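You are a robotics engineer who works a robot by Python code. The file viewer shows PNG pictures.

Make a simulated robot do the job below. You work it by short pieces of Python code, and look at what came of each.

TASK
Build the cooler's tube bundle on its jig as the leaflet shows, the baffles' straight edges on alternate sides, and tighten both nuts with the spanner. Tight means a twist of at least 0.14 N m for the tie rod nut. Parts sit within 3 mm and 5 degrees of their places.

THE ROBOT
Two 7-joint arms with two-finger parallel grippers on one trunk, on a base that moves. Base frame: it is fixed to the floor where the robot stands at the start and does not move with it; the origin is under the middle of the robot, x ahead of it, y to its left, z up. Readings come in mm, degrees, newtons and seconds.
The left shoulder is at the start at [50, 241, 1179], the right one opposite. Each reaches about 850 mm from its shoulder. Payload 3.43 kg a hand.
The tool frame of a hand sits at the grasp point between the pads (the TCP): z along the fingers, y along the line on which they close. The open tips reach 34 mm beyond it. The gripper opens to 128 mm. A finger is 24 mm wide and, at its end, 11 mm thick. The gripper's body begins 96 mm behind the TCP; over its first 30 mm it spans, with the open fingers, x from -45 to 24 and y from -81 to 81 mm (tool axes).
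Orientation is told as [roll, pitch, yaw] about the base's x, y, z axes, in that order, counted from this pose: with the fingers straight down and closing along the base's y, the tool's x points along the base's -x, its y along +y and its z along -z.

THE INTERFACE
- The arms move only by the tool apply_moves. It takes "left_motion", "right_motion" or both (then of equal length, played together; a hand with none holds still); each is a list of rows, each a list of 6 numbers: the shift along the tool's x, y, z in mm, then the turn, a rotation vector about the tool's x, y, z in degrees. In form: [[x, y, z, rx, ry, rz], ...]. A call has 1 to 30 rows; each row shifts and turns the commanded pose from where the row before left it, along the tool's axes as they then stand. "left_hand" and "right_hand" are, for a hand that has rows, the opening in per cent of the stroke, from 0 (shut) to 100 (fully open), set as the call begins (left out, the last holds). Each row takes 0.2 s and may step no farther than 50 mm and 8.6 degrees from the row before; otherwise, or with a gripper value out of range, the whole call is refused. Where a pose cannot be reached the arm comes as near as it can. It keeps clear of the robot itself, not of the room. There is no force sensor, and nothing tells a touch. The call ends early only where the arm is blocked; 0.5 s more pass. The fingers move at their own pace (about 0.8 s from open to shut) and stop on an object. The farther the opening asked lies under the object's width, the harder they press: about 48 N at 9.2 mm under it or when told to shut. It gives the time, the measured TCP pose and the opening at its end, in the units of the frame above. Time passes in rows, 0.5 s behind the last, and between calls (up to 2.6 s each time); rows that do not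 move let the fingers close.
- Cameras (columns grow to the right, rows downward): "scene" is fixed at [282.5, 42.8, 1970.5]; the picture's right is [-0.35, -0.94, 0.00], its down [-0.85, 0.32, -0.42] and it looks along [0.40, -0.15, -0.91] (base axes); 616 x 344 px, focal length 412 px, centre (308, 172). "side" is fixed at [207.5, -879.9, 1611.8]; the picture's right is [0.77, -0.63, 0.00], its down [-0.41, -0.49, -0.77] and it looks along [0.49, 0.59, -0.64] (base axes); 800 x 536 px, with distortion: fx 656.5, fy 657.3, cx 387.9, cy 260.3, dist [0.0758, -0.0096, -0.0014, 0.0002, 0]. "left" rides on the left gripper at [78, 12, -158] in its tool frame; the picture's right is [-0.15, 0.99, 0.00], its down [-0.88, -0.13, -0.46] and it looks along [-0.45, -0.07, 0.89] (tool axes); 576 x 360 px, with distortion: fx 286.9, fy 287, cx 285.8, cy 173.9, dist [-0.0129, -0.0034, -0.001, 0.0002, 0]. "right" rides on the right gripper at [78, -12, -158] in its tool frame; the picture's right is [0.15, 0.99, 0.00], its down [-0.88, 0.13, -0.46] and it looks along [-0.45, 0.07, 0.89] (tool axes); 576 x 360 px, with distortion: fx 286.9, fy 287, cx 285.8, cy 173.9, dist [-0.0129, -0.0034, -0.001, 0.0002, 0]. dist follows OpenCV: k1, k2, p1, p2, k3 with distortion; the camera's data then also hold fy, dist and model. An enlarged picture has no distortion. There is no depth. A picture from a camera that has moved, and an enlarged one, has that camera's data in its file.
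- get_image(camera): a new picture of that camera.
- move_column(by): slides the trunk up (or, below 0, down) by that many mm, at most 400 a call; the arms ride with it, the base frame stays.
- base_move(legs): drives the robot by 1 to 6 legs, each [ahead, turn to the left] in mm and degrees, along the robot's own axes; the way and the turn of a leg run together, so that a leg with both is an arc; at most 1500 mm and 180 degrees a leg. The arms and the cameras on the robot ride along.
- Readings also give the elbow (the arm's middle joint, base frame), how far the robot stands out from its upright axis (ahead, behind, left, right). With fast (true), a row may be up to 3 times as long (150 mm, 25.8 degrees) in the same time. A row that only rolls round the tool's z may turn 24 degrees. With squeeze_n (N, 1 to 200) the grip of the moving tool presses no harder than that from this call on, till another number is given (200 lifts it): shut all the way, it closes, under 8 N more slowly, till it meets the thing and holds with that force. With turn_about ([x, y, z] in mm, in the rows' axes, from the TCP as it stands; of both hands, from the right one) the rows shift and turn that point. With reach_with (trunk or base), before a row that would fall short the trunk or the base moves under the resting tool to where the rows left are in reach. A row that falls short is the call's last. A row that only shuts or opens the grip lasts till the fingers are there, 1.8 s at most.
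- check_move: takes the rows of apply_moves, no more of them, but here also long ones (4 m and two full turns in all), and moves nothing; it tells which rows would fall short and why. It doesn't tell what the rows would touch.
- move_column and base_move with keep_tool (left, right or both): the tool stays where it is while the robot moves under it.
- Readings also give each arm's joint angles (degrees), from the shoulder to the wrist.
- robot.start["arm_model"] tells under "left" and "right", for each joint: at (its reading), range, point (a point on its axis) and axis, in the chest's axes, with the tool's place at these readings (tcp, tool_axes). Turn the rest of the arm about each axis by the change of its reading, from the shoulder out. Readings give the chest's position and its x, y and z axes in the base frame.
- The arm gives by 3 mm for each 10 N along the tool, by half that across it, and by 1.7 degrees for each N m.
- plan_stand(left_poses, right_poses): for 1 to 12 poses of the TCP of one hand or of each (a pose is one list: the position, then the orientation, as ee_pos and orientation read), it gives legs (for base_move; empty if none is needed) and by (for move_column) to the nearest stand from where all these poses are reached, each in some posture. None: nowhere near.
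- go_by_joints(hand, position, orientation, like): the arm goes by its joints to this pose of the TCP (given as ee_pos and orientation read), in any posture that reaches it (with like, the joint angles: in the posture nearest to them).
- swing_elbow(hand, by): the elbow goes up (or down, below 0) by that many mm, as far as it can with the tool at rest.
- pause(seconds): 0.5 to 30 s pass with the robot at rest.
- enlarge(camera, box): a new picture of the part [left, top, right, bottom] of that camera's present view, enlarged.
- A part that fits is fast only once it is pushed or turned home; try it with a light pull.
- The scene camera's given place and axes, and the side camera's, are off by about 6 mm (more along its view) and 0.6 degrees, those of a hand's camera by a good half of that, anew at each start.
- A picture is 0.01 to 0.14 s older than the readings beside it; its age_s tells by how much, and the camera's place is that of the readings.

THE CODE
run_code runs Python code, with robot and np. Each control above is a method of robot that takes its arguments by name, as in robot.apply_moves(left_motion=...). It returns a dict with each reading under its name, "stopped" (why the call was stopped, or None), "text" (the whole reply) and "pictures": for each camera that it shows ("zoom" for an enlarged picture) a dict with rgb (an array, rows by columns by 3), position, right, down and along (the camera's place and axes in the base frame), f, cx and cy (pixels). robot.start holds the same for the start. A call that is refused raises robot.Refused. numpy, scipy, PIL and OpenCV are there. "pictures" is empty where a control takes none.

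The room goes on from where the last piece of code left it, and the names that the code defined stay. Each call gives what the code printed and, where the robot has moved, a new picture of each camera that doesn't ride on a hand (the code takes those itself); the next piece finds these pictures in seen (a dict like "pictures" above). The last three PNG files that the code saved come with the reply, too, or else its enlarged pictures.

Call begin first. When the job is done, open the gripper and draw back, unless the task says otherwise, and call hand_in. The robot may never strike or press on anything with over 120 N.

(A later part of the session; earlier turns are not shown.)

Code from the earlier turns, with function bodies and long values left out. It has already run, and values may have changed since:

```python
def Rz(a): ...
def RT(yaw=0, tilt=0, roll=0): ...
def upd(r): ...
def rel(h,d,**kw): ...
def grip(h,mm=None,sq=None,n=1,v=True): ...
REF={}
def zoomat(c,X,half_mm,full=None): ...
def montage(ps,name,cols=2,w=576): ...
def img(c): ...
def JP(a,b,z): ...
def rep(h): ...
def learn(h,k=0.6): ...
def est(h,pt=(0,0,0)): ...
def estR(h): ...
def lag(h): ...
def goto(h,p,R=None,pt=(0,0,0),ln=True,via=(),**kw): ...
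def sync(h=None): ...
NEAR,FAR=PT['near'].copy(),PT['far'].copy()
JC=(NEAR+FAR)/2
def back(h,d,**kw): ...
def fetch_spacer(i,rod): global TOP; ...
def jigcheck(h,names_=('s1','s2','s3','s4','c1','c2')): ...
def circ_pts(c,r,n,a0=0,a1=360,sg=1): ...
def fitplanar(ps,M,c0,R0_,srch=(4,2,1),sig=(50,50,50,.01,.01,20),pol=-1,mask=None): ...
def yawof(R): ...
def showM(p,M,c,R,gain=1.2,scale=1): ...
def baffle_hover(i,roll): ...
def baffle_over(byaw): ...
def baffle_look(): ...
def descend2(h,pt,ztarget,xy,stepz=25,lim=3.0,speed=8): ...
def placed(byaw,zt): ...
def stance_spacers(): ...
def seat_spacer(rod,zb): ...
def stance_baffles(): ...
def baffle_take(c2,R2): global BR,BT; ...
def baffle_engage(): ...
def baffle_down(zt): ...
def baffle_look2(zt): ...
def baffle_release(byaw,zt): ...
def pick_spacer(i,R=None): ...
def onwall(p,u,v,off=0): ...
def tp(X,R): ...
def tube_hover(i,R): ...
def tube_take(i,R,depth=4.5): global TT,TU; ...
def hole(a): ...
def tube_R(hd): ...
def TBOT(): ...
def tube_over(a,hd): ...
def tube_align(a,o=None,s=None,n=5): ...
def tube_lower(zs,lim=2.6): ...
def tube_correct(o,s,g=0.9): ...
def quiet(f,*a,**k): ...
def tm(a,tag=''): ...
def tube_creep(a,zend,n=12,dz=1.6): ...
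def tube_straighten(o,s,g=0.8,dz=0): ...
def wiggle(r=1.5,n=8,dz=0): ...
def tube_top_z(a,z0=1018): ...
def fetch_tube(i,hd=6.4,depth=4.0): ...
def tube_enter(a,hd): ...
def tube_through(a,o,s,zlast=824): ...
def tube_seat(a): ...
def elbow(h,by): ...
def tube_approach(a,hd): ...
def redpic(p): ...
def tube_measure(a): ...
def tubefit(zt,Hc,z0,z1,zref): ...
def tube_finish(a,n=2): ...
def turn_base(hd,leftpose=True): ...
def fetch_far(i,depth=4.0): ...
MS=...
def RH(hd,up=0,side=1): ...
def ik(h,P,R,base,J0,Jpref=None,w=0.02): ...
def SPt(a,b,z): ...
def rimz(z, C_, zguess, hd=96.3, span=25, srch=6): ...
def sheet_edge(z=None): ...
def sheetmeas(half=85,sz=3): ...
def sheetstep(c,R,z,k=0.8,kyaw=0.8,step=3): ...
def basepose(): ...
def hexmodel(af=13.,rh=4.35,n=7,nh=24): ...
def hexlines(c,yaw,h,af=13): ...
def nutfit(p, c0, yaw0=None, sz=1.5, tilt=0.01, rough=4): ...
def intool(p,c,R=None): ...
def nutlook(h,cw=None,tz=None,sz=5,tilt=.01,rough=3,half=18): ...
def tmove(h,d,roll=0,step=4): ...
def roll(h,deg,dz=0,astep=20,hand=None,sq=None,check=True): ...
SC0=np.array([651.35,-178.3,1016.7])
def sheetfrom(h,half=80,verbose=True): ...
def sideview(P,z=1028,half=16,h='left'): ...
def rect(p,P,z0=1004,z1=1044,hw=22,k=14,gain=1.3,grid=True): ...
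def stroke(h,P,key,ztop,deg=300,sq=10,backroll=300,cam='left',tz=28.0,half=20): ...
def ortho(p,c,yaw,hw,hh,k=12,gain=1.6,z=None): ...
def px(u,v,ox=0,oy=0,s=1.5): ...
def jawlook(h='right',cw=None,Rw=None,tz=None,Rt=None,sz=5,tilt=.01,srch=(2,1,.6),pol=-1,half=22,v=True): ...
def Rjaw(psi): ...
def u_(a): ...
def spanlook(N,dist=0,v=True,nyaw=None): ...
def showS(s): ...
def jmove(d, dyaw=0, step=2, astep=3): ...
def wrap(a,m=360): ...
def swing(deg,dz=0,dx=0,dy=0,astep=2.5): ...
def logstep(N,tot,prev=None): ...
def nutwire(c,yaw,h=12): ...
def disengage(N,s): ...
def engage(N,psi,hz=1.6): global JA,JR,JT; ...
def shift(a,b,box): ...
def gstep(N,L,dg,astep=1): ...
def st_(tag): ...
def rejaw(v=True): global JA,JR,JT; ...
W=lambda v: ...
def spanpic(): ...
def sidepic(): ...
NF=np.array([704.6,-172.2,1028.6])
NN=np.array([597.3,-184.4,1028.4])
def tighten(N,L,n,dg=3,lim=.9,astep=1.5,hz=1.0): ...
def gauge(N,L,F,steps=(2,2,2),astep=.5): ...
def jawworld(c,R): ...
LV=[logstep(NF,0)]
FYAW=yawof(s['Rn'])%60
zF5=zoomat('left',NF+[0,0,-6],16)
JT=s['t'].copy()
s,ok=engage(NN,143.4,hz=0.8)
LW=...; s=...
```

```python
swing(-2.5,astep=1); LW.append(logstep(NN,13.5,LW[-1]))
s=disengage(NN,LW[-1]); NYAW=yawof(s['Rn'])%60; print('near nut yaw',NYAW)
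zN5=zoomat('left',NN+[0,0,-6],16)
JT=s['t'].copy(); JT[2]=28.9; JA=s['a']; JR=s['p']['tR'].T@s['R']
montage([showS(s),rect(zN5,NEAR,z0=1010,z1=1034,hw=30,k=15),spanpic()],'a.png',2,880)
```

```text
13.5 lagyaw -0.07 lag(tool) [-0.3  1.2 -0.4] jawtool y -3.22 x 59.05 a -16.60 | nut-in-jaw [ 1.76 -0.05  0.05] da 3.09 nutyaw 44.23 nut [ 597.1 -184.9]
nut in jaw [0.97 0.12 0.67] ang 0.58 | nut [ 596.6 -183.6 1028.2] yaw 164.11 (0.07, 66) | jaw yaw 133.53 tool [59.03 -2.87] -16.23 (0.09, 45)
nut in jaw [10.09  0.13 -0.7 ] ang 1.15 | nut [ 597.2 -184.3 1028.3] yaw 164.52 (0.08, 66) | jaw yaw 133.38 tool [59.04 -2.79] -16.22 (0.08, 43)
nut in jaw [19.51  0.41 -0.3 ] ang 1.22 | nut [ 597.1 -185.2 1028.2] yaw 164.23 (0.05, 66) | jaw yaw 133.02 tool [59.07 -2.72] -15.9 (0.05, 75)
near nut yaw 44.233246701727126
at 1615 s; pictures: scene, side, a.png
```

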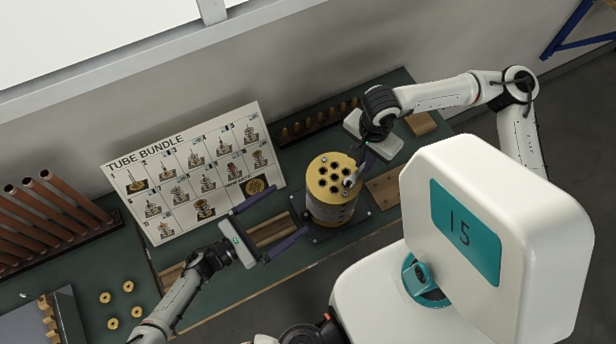

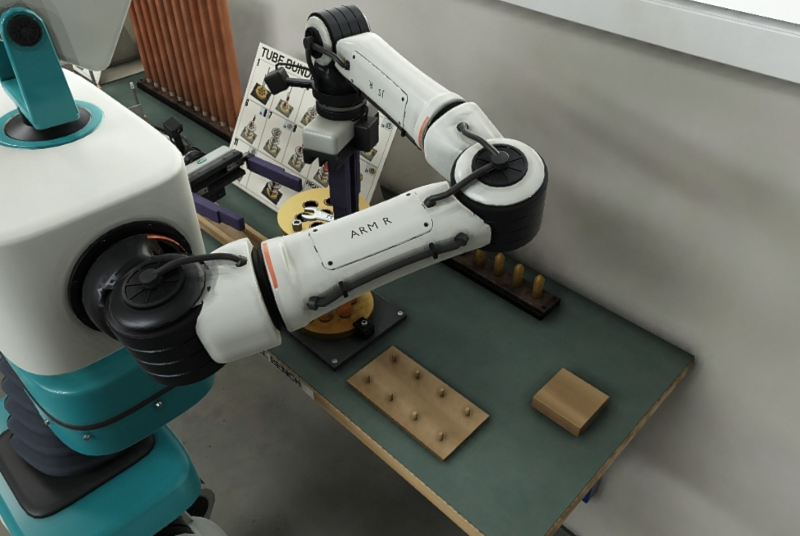

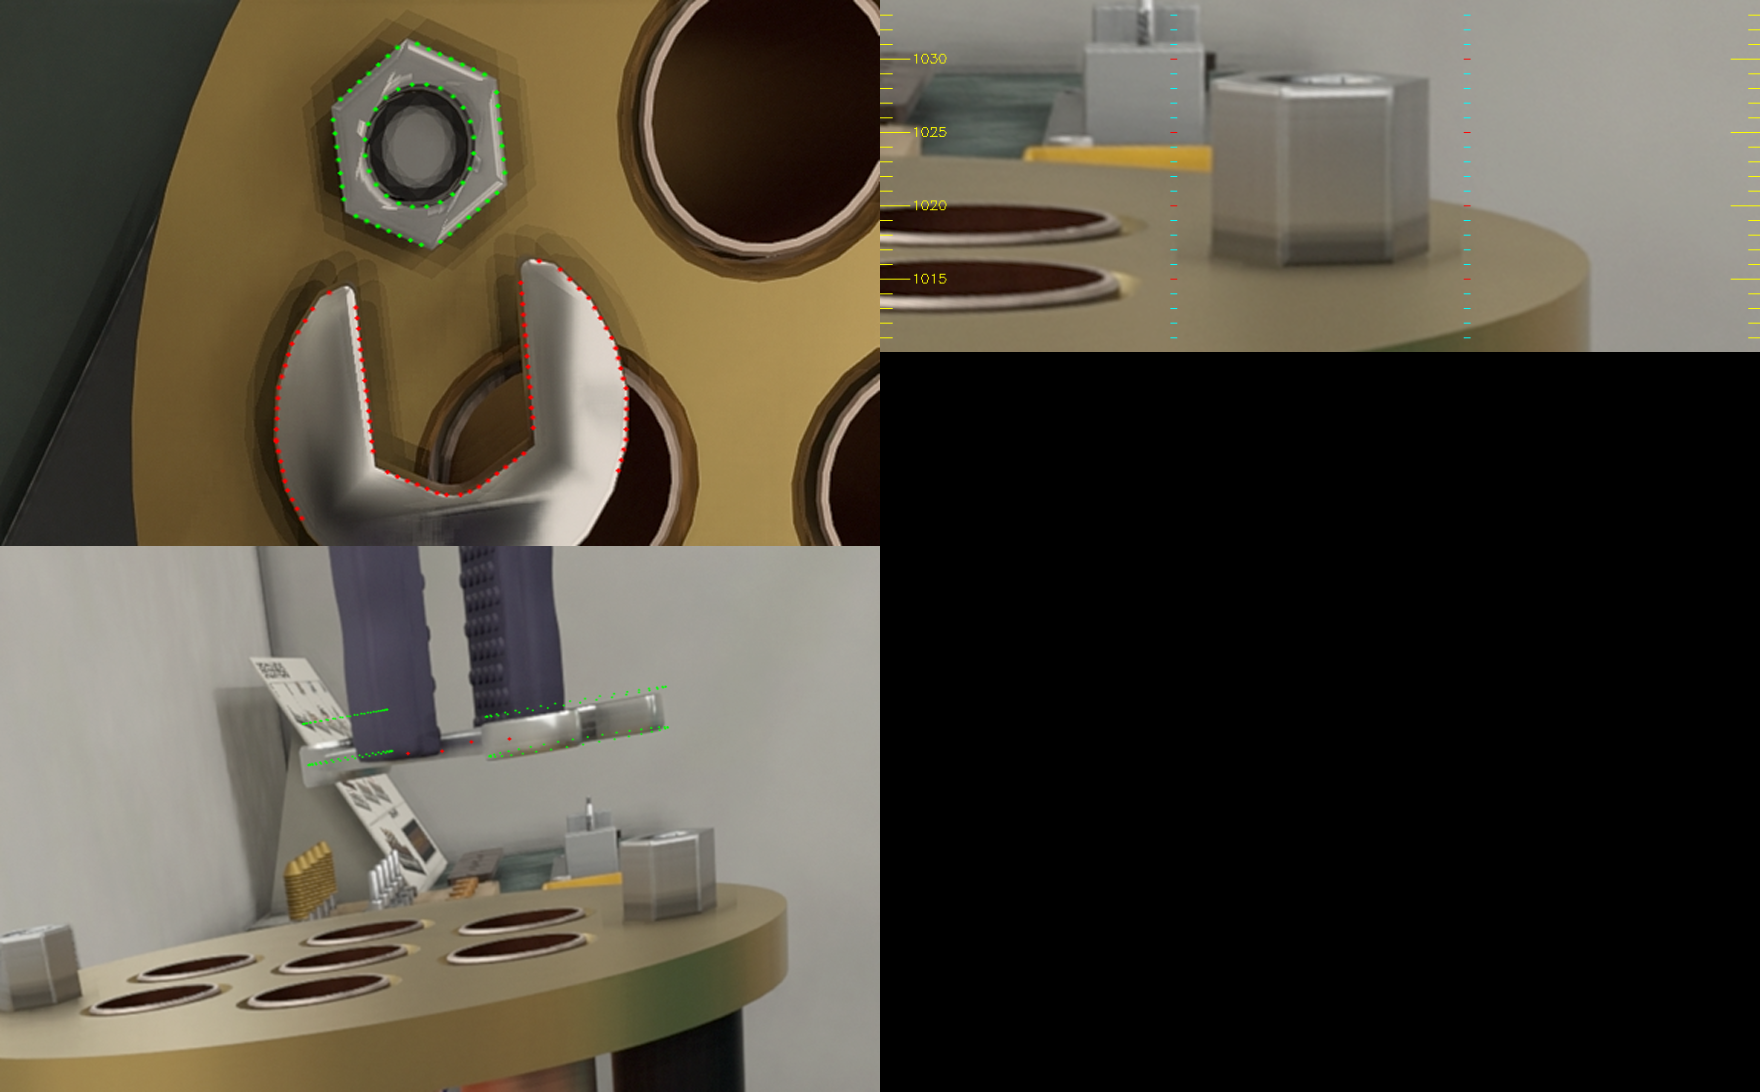

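```python
rel('right',[0,0,15],step=8,v=False)
goto('right',[800,-320,1085],estR('right'),step=15)
cur=yawof(estR('right')@JR); dd=(cur-(-82.7))%360; print(cur,dd)
roll('right',dd,astep=12); learn('right'); rep('right')
HOME=np.array([806.0,-391.4,806.2])
goto('right',HOME+[0,0,14],Rjaw(-82.7),pt=JT,via=[(HOME+[0,0,150],None)],step=15); rep('right')
p,c,R,t,a=rejaw()
montage([img('right'),spanpic()],'a.png',2,880)
```

```text
133.2283568870978 215.92835688709778
right at [ 801.2 -317.4 1082.9] [-0.1  0.  81.6] err [-0.68  5.15 -0.83] [0.73 0.35 0.25] open 13.2 J [106, 27, -94, 76, -77, 97, 151] elb [608, -547, 1277]
STOPPED/OFF None (array([-2.53,  6.61, -2.25]), array([0.59, 0.43, 0.26])) time_s: 1628.3
left_ee_pos: [620.9, -20.6, 976.3]
left_orientation: [-3.9, 89.8, 101.2]
left_opening: 127.5
left_joint angles: [75.2, 73.6, -116.6, 108.5, 18.3, 49.8, -141.0]
left_elbow: [362.0, 338.7, 1160.4]
right_ee_pos: [811.1, -329.8, 847.1]
right_orientation: [0.0, 0.1, 81.5]
right_opening: 13.2
right_joint angles: [85.2, 27.0, -104.1, 73.5, -89.5, 73.3, 150.0]
right_elbow: [615.7, -540.9, 1170.9]
right joints allow a turn about the tool's z of: [20.0, -320.0]
trunk travel left (down, up): [-370.0, 31.0]
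robot x, y, heading: [252.4, -206.1, 4.6]
stands out: [613.0, 280.0, 599.0, 434.0]
chest position: [255.3, -204.8, 1197.3]
chest axes: [[0.9968, 0.0804, -0.0002], [-0.0804, 0.9968, 0.0], [0.0002, 0.0, 1.0]]
Traceback (most recent call last):
  File "code195", line 7, in <module>
    goto('right',HOME+[0,0,14],Rjaw(-82.7),pt=JT,via=[(HOME+[0,0,150],None)],step=15); rep('right')
    ~~~~^^^^^^^^^^^^^^^^^^^^^^^^^^^^^^^^^^^^^^^^^^^^^^^^^^^^^^^^^^^^^^^^^^^^^^^^^^^^^
  File "code20", line 25, in goto
    r=go(h,*tocmd(h,p,R,pt),via=[tocmd(h,a,R if b is None else b,pt) for a,b in via],**kw)
  File "code7", line 58, in go
    r=apply_rows(h,rows,hand,sq,**kw)
  File "code12", line 19, in apply_rows
    print('STOPPED/OFF',r['stopped'],e,r['text']); sync(h); raise RuntimeError('stopped')
                                                            ^^^^^^^^^^^^^^^^^^^^^^^^^^^^^
RuntimeError: stopped
at 1628 s; pictures: scene, side
```

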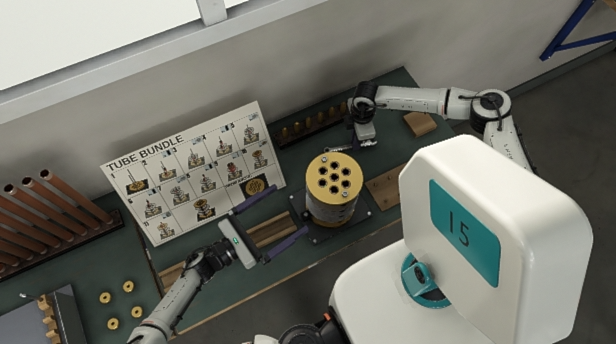

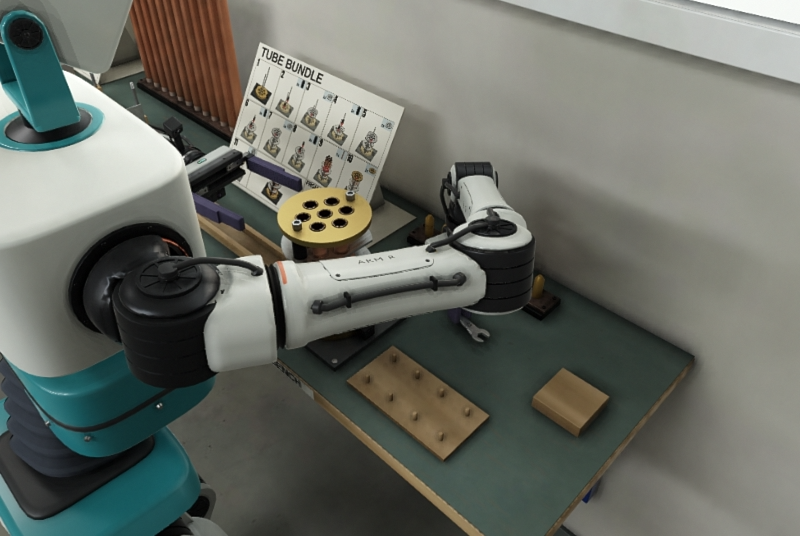

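```python
goto('right',HOME+[0,0,10],Rjaw(-82.7),pt=JT,step=3); rep('right')
i0=spanpic()
rel('right',[0,0,-4.5],step=1.5,v=False)
grip('right',0,sq=5,n=2)
rel('right',[0,0,-5],step=1,v=False); print(lag('right')); rep('right')
i1=spanpic()
montage([i0,i1,img('right')],'a.png',2,880)
```

```text
right at [ 811.5 -332.   845.1] [ 0.   0.  81.5] err [-0.64  0.59  0.  ] [-0.  -0.   0.1] open 13.2 J [85, 27, -104, 74, -90, 73, 150] elb [617, -541, 1169]
right opening 14.0
(array([-0.71, -0.05,  0.88]), array([-0.06,  0.01, -0.52]))
right at [ 811.1 -332.   836. ] [-0.   0.1 81. ] err [-1.04  0.59  0.4 ] [-0.1   0.02 -0.4 ] open 13.9 J [84, 27, -104, 73, -90, 72, 150] elb [618, -541, 1166]
at 1633 s; pictures: scene, side, a.png
```

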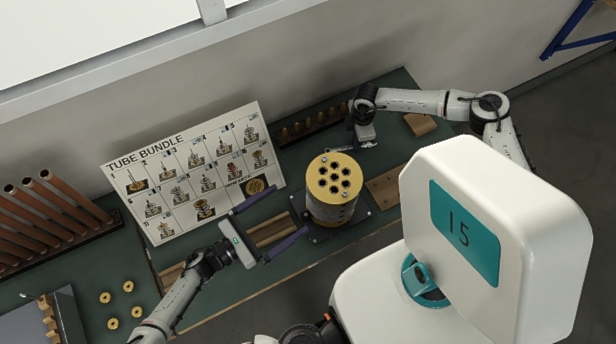

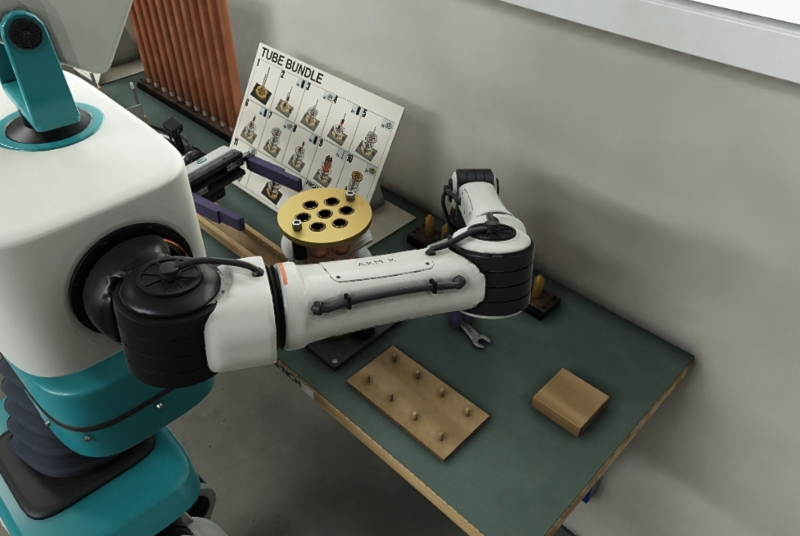

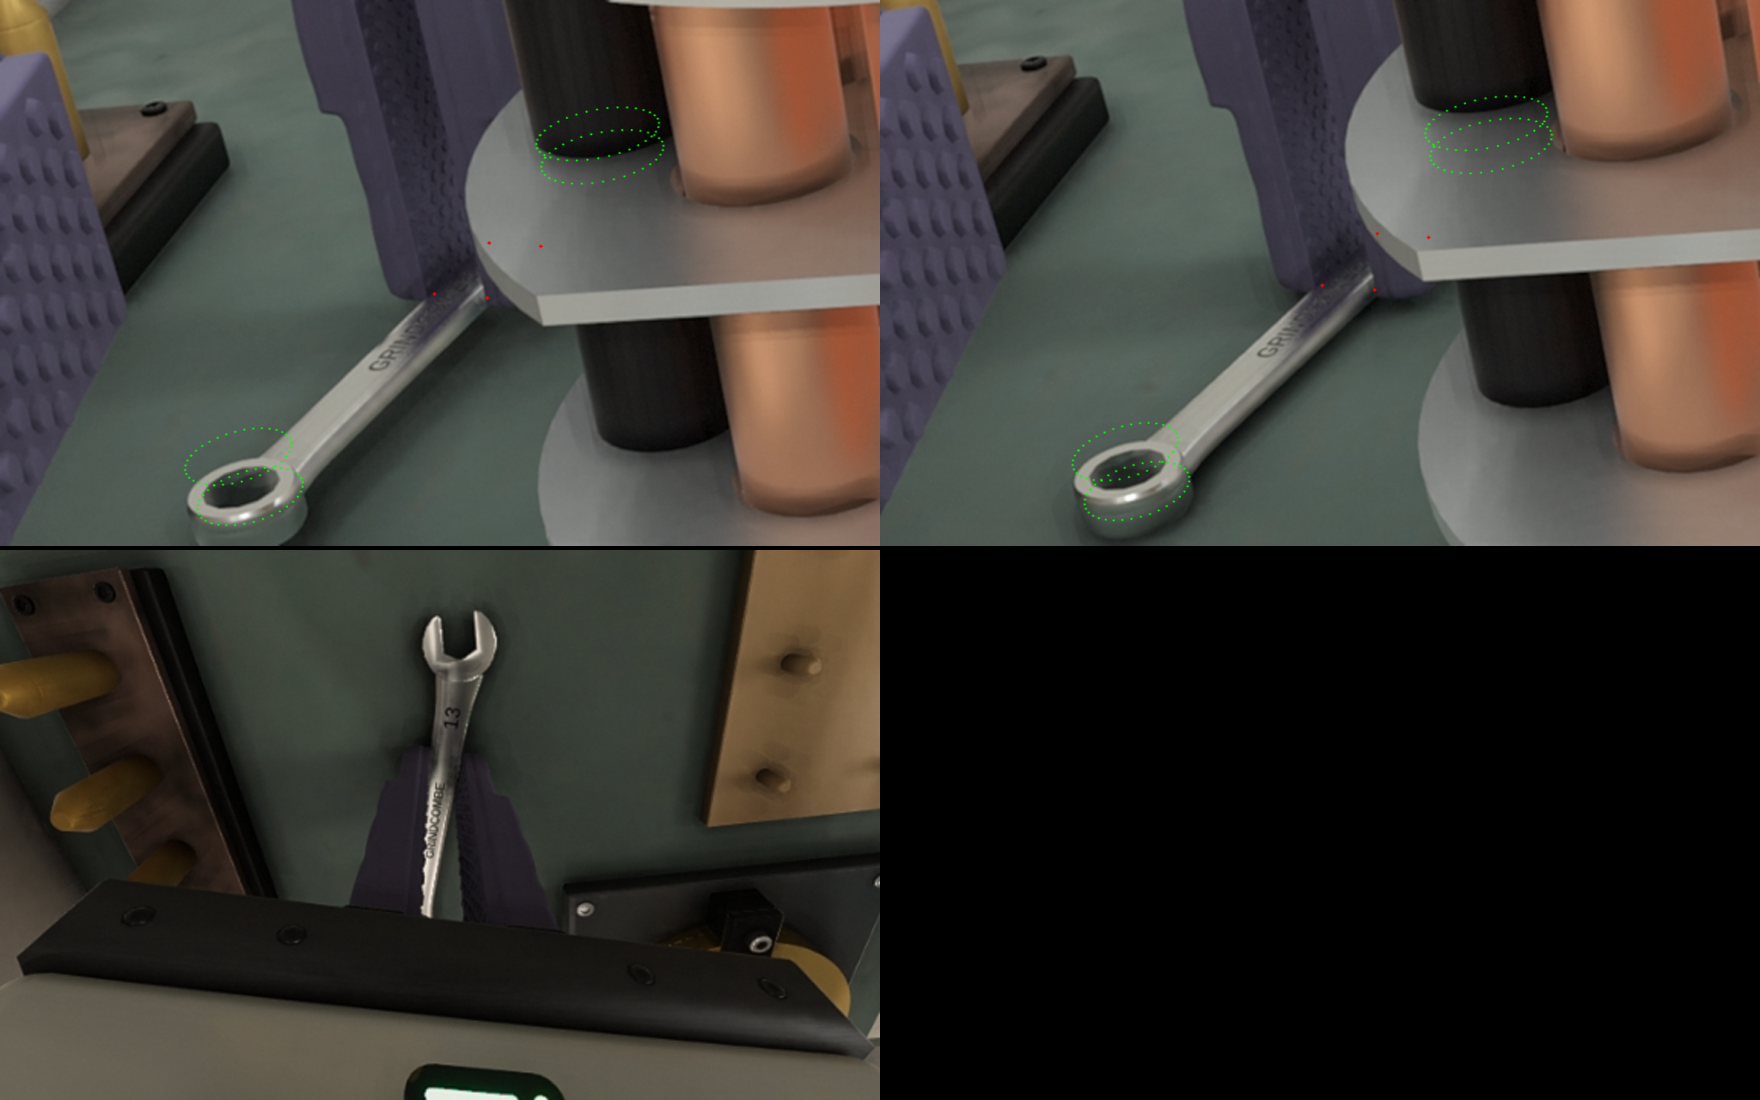

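```python
rel('right',[0,0,-.8],v=False)
grip('right',32,sq=200,n=3)
rel('right',[0,0,40],step=8,v=False)
p,c,R,t,a=jawlook(cw=HOME,Rw=Rz(-82.7),srch=(4,2,1,.6))
rel('right',[0,-20,210],step=25,v=False); learn('right')
goto('right',[650,-250,1130],RT(-90,0,0) if False else RT(200,0,0),hand=100,step=25); rep('right')
goto('right',[640,-260,1130],RT(270,0,0),step=25); rep('right')
pt=zoomat('right',SC0,85)
c,R,q=fitplanar([pt],MS,[651.3,-178.2,1016],Rz(6.4),srch=(3,2,1),sig=(50,50,5,2,2,20)); print('top sheet',c,yawof(R),np.degrees(R[:2,2]),q)
for nm,N,y0 in (('far',NF,42),('near',NN,44)):
    z=zoomat('right',N,18); cn,Rn,qn=nutfit(z,N,yaw0=y0,sz=3,rough=2.4); print(nm,cn.round(1),round(yawof(Rn),1),qn)
ps=zoomat('left',[JC[0],JC[1],925],135)
montage([pt,ps],'a.png',1,1100)
```

```text
right opening 32.0
jaw [ 804.77 -390.43  807.25] yaw -83.42 (0.02, 90) tool [59.5  -1.69 68.49] -15.56 tp [ 812.4 -331.3  875.6]
right at [ 650.6 -248.5 1131.2] [   0.2   -0.1 -159.9] err [0.19 1.02 1.96] [-0.27  0.01 -0.12] open 128.0 J [111, 26, -83, 102, -68, 101, 64] elb [598, -535, 1299]
right at [ 642.3 -259.8 1131.2] [ -0.1   0.2 -89.8] err [2.19 0.49 2.33] [0.04 0.09 0.02] open 128.0 J [110, 28, -81, 105, -68, 102, -5] elb [602, -549, 1294]
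top sheet [ 651.76 -178.56 1016.49] 6.482617942544734 [-0.08 -0.14] (0.17, 141)
far [ 706.4 -172.2 1025.7] 41.9 (0.25, 66)
near [ 598.  -184.6 1028.2] 44.2 (0.05, 66)
at 1647 s; pictures: scene, side, a.png
```

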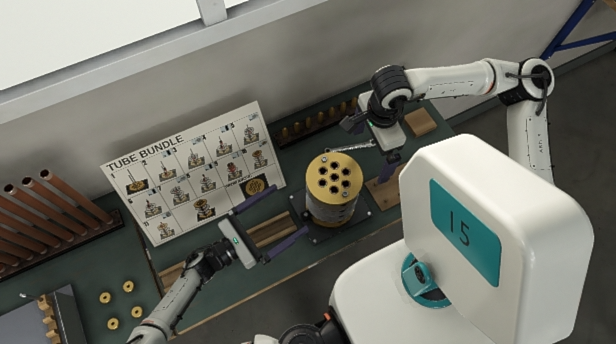

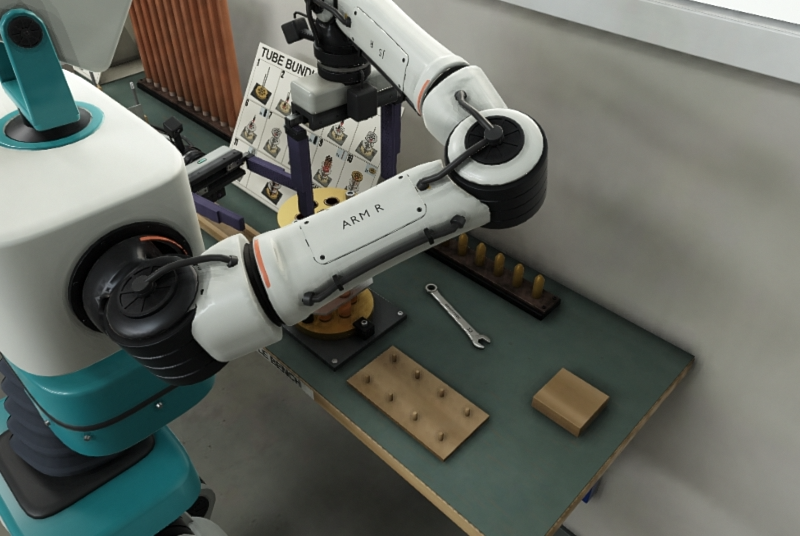

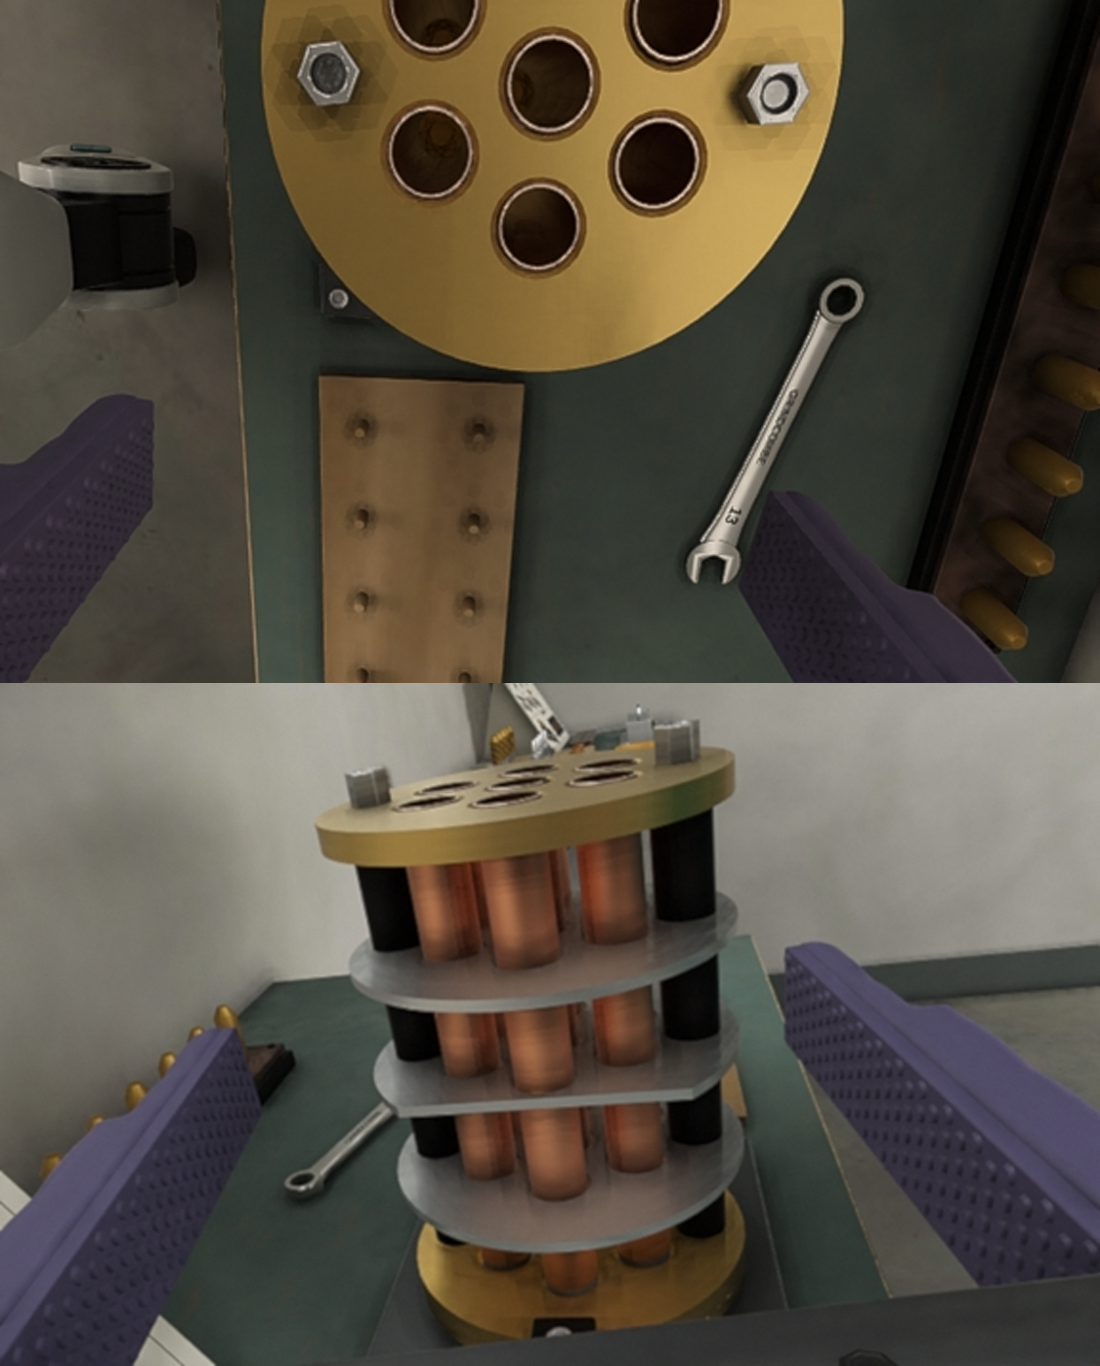

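```python
sync()
back('left',40)
goto('left',[560,120,1180],RT(-60,45,180),via=[([590,50,1080],RT(-75,70,180))],step=25)
goto('right',[600,-480,1180],RT(230,0,0),step=25)
r=robot.base_move(legs=[[-250,0]]); upd(r); sync(); print(r['stopped'],basepose()); rep('left'); rep('right')
print(type(REF), list(REF.keys()) if isinstance(REF,dict) else len(REF))
a1=img('scene'); a2=img('side')
try:
    montage([REF['scene'],a1,REF['side'],a2],'a.png',2,800)
except Exception as e:
    print(e); montage([robot.start['pictures']['scene'],a1,robot.start['pictures']['side'],a2],'a.png',2,800)
montage([zoomat('side',[JC[0],JC[1],920],135)],'b.png',1,1000)
```

```text
None (np.float64(6.5), np.float64(-226.1), np.float64(4.611386199220704), np.float64(1198.0))
left at [ 313.9   99.  1181.2] [  0.2  45.  120.2] err [ 0.44 -0.55  0.35] [ 0.07 -0.02  0.09] open 127.5 J [103, 99, -70, 122, -47, 81, -33] elb [-19, 324, 1199]
right at [ 349.7 -499.7 1180.7] [  -0.2    0.  -130.2] err [-0.01  0.39 -0.55] [-0.05  0.02 -0.04] open 128.0 J [124, 67, -84, 117, -59, 116, 13] elb [213, -728, 1280]
<class 'dict'> ['scene', 'side', 'scene_full', 'side_full']
tuple index out of range
at 1657 s; pictures: scene, side, a.png, b.png
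```

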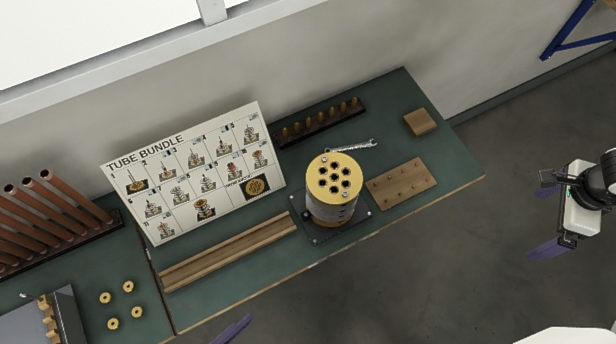

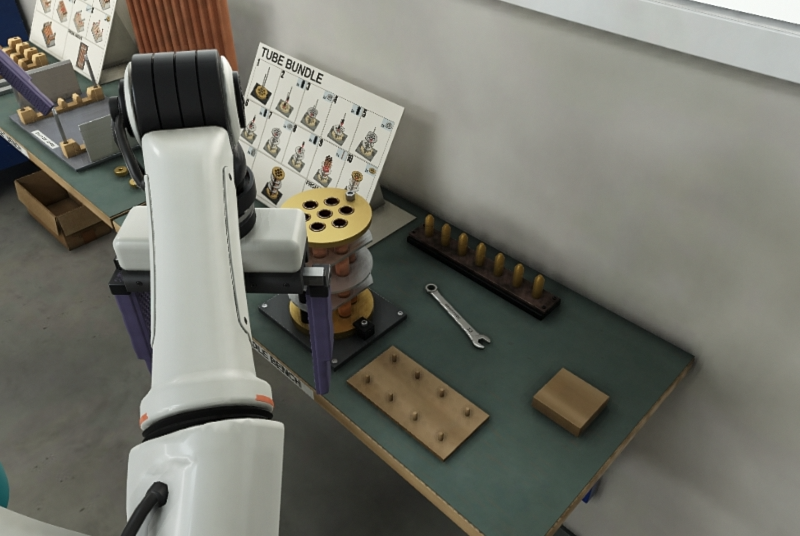

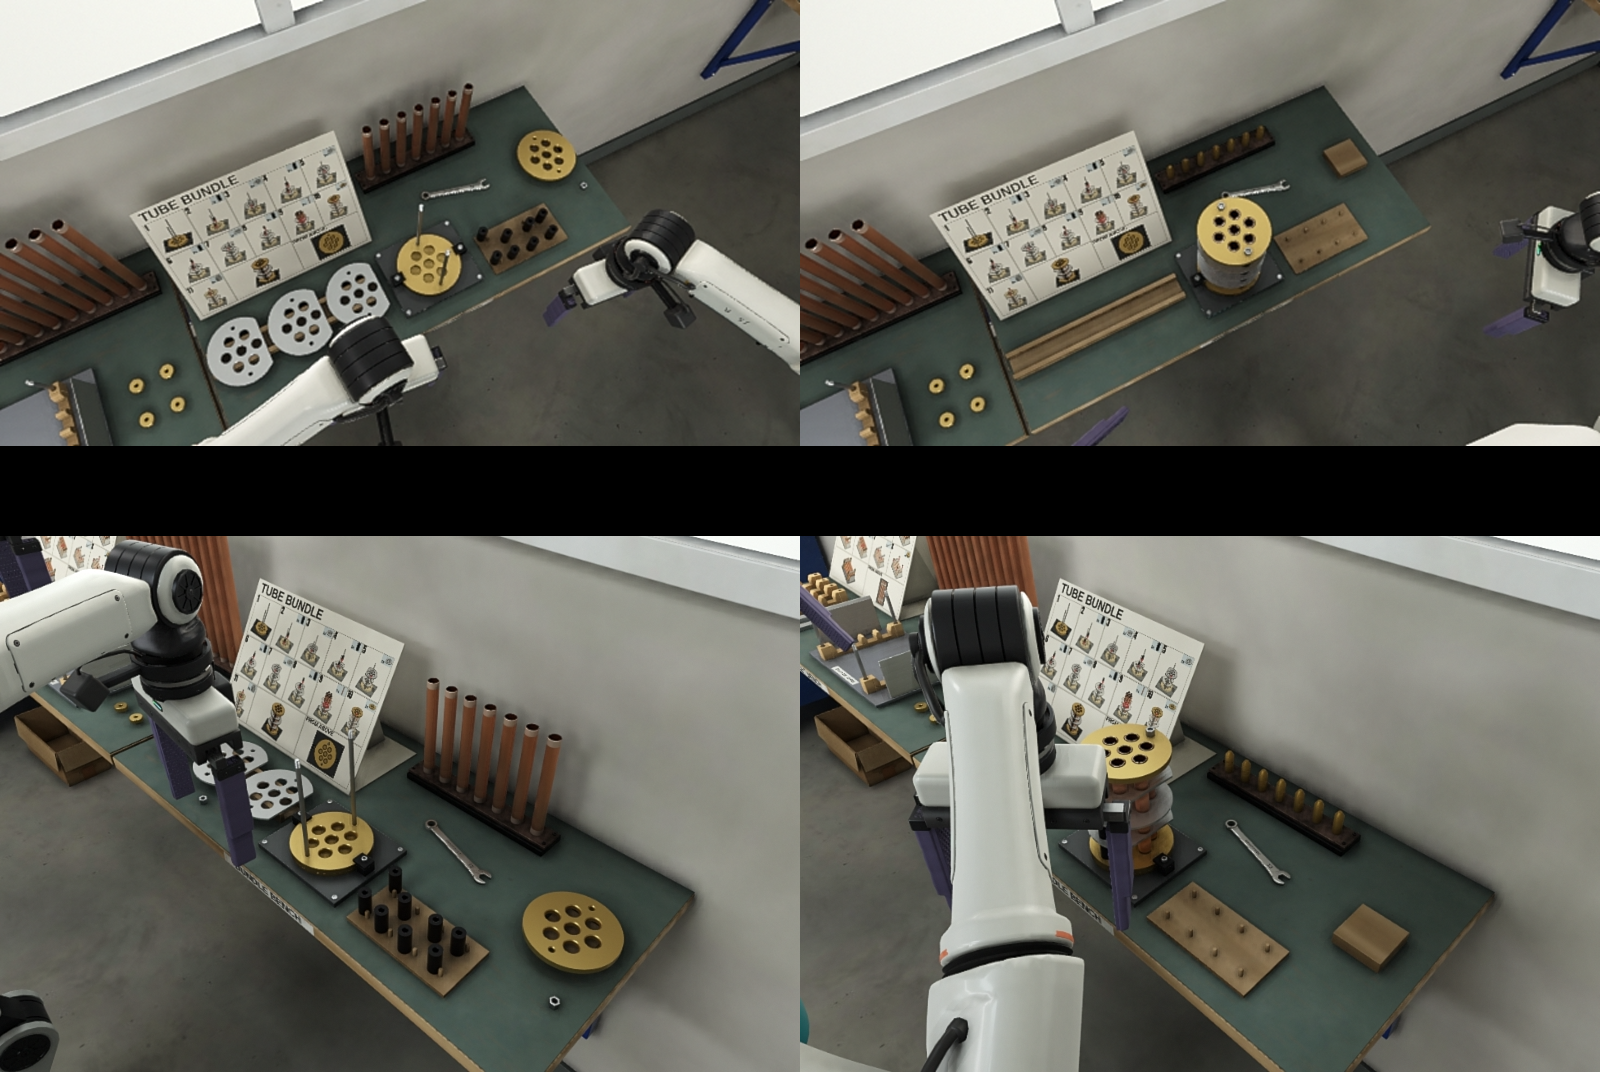

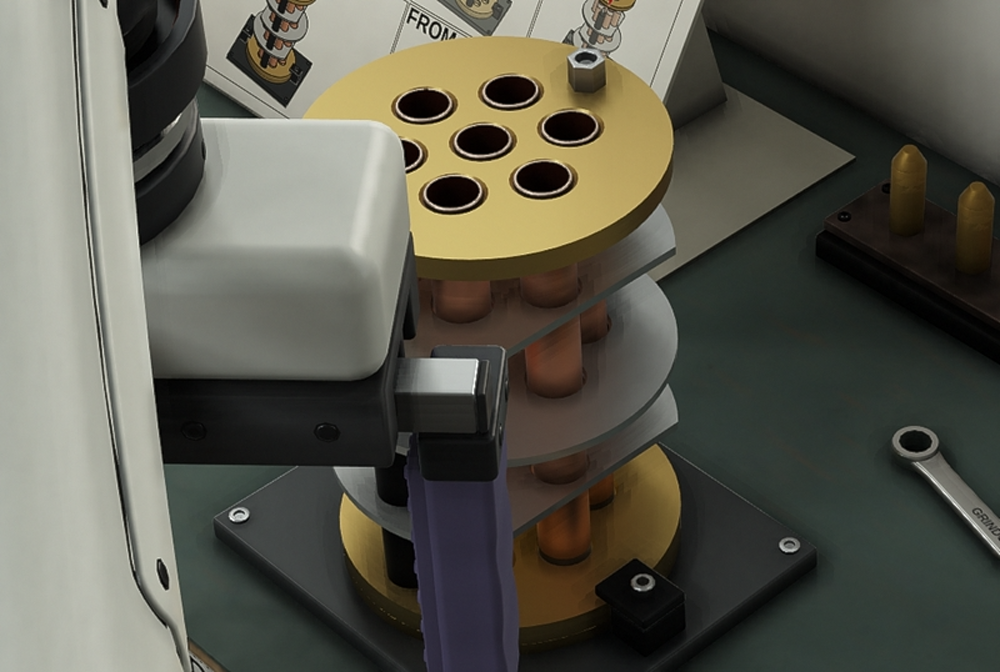

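Request:
hand_in()

```text
Handed in.
```

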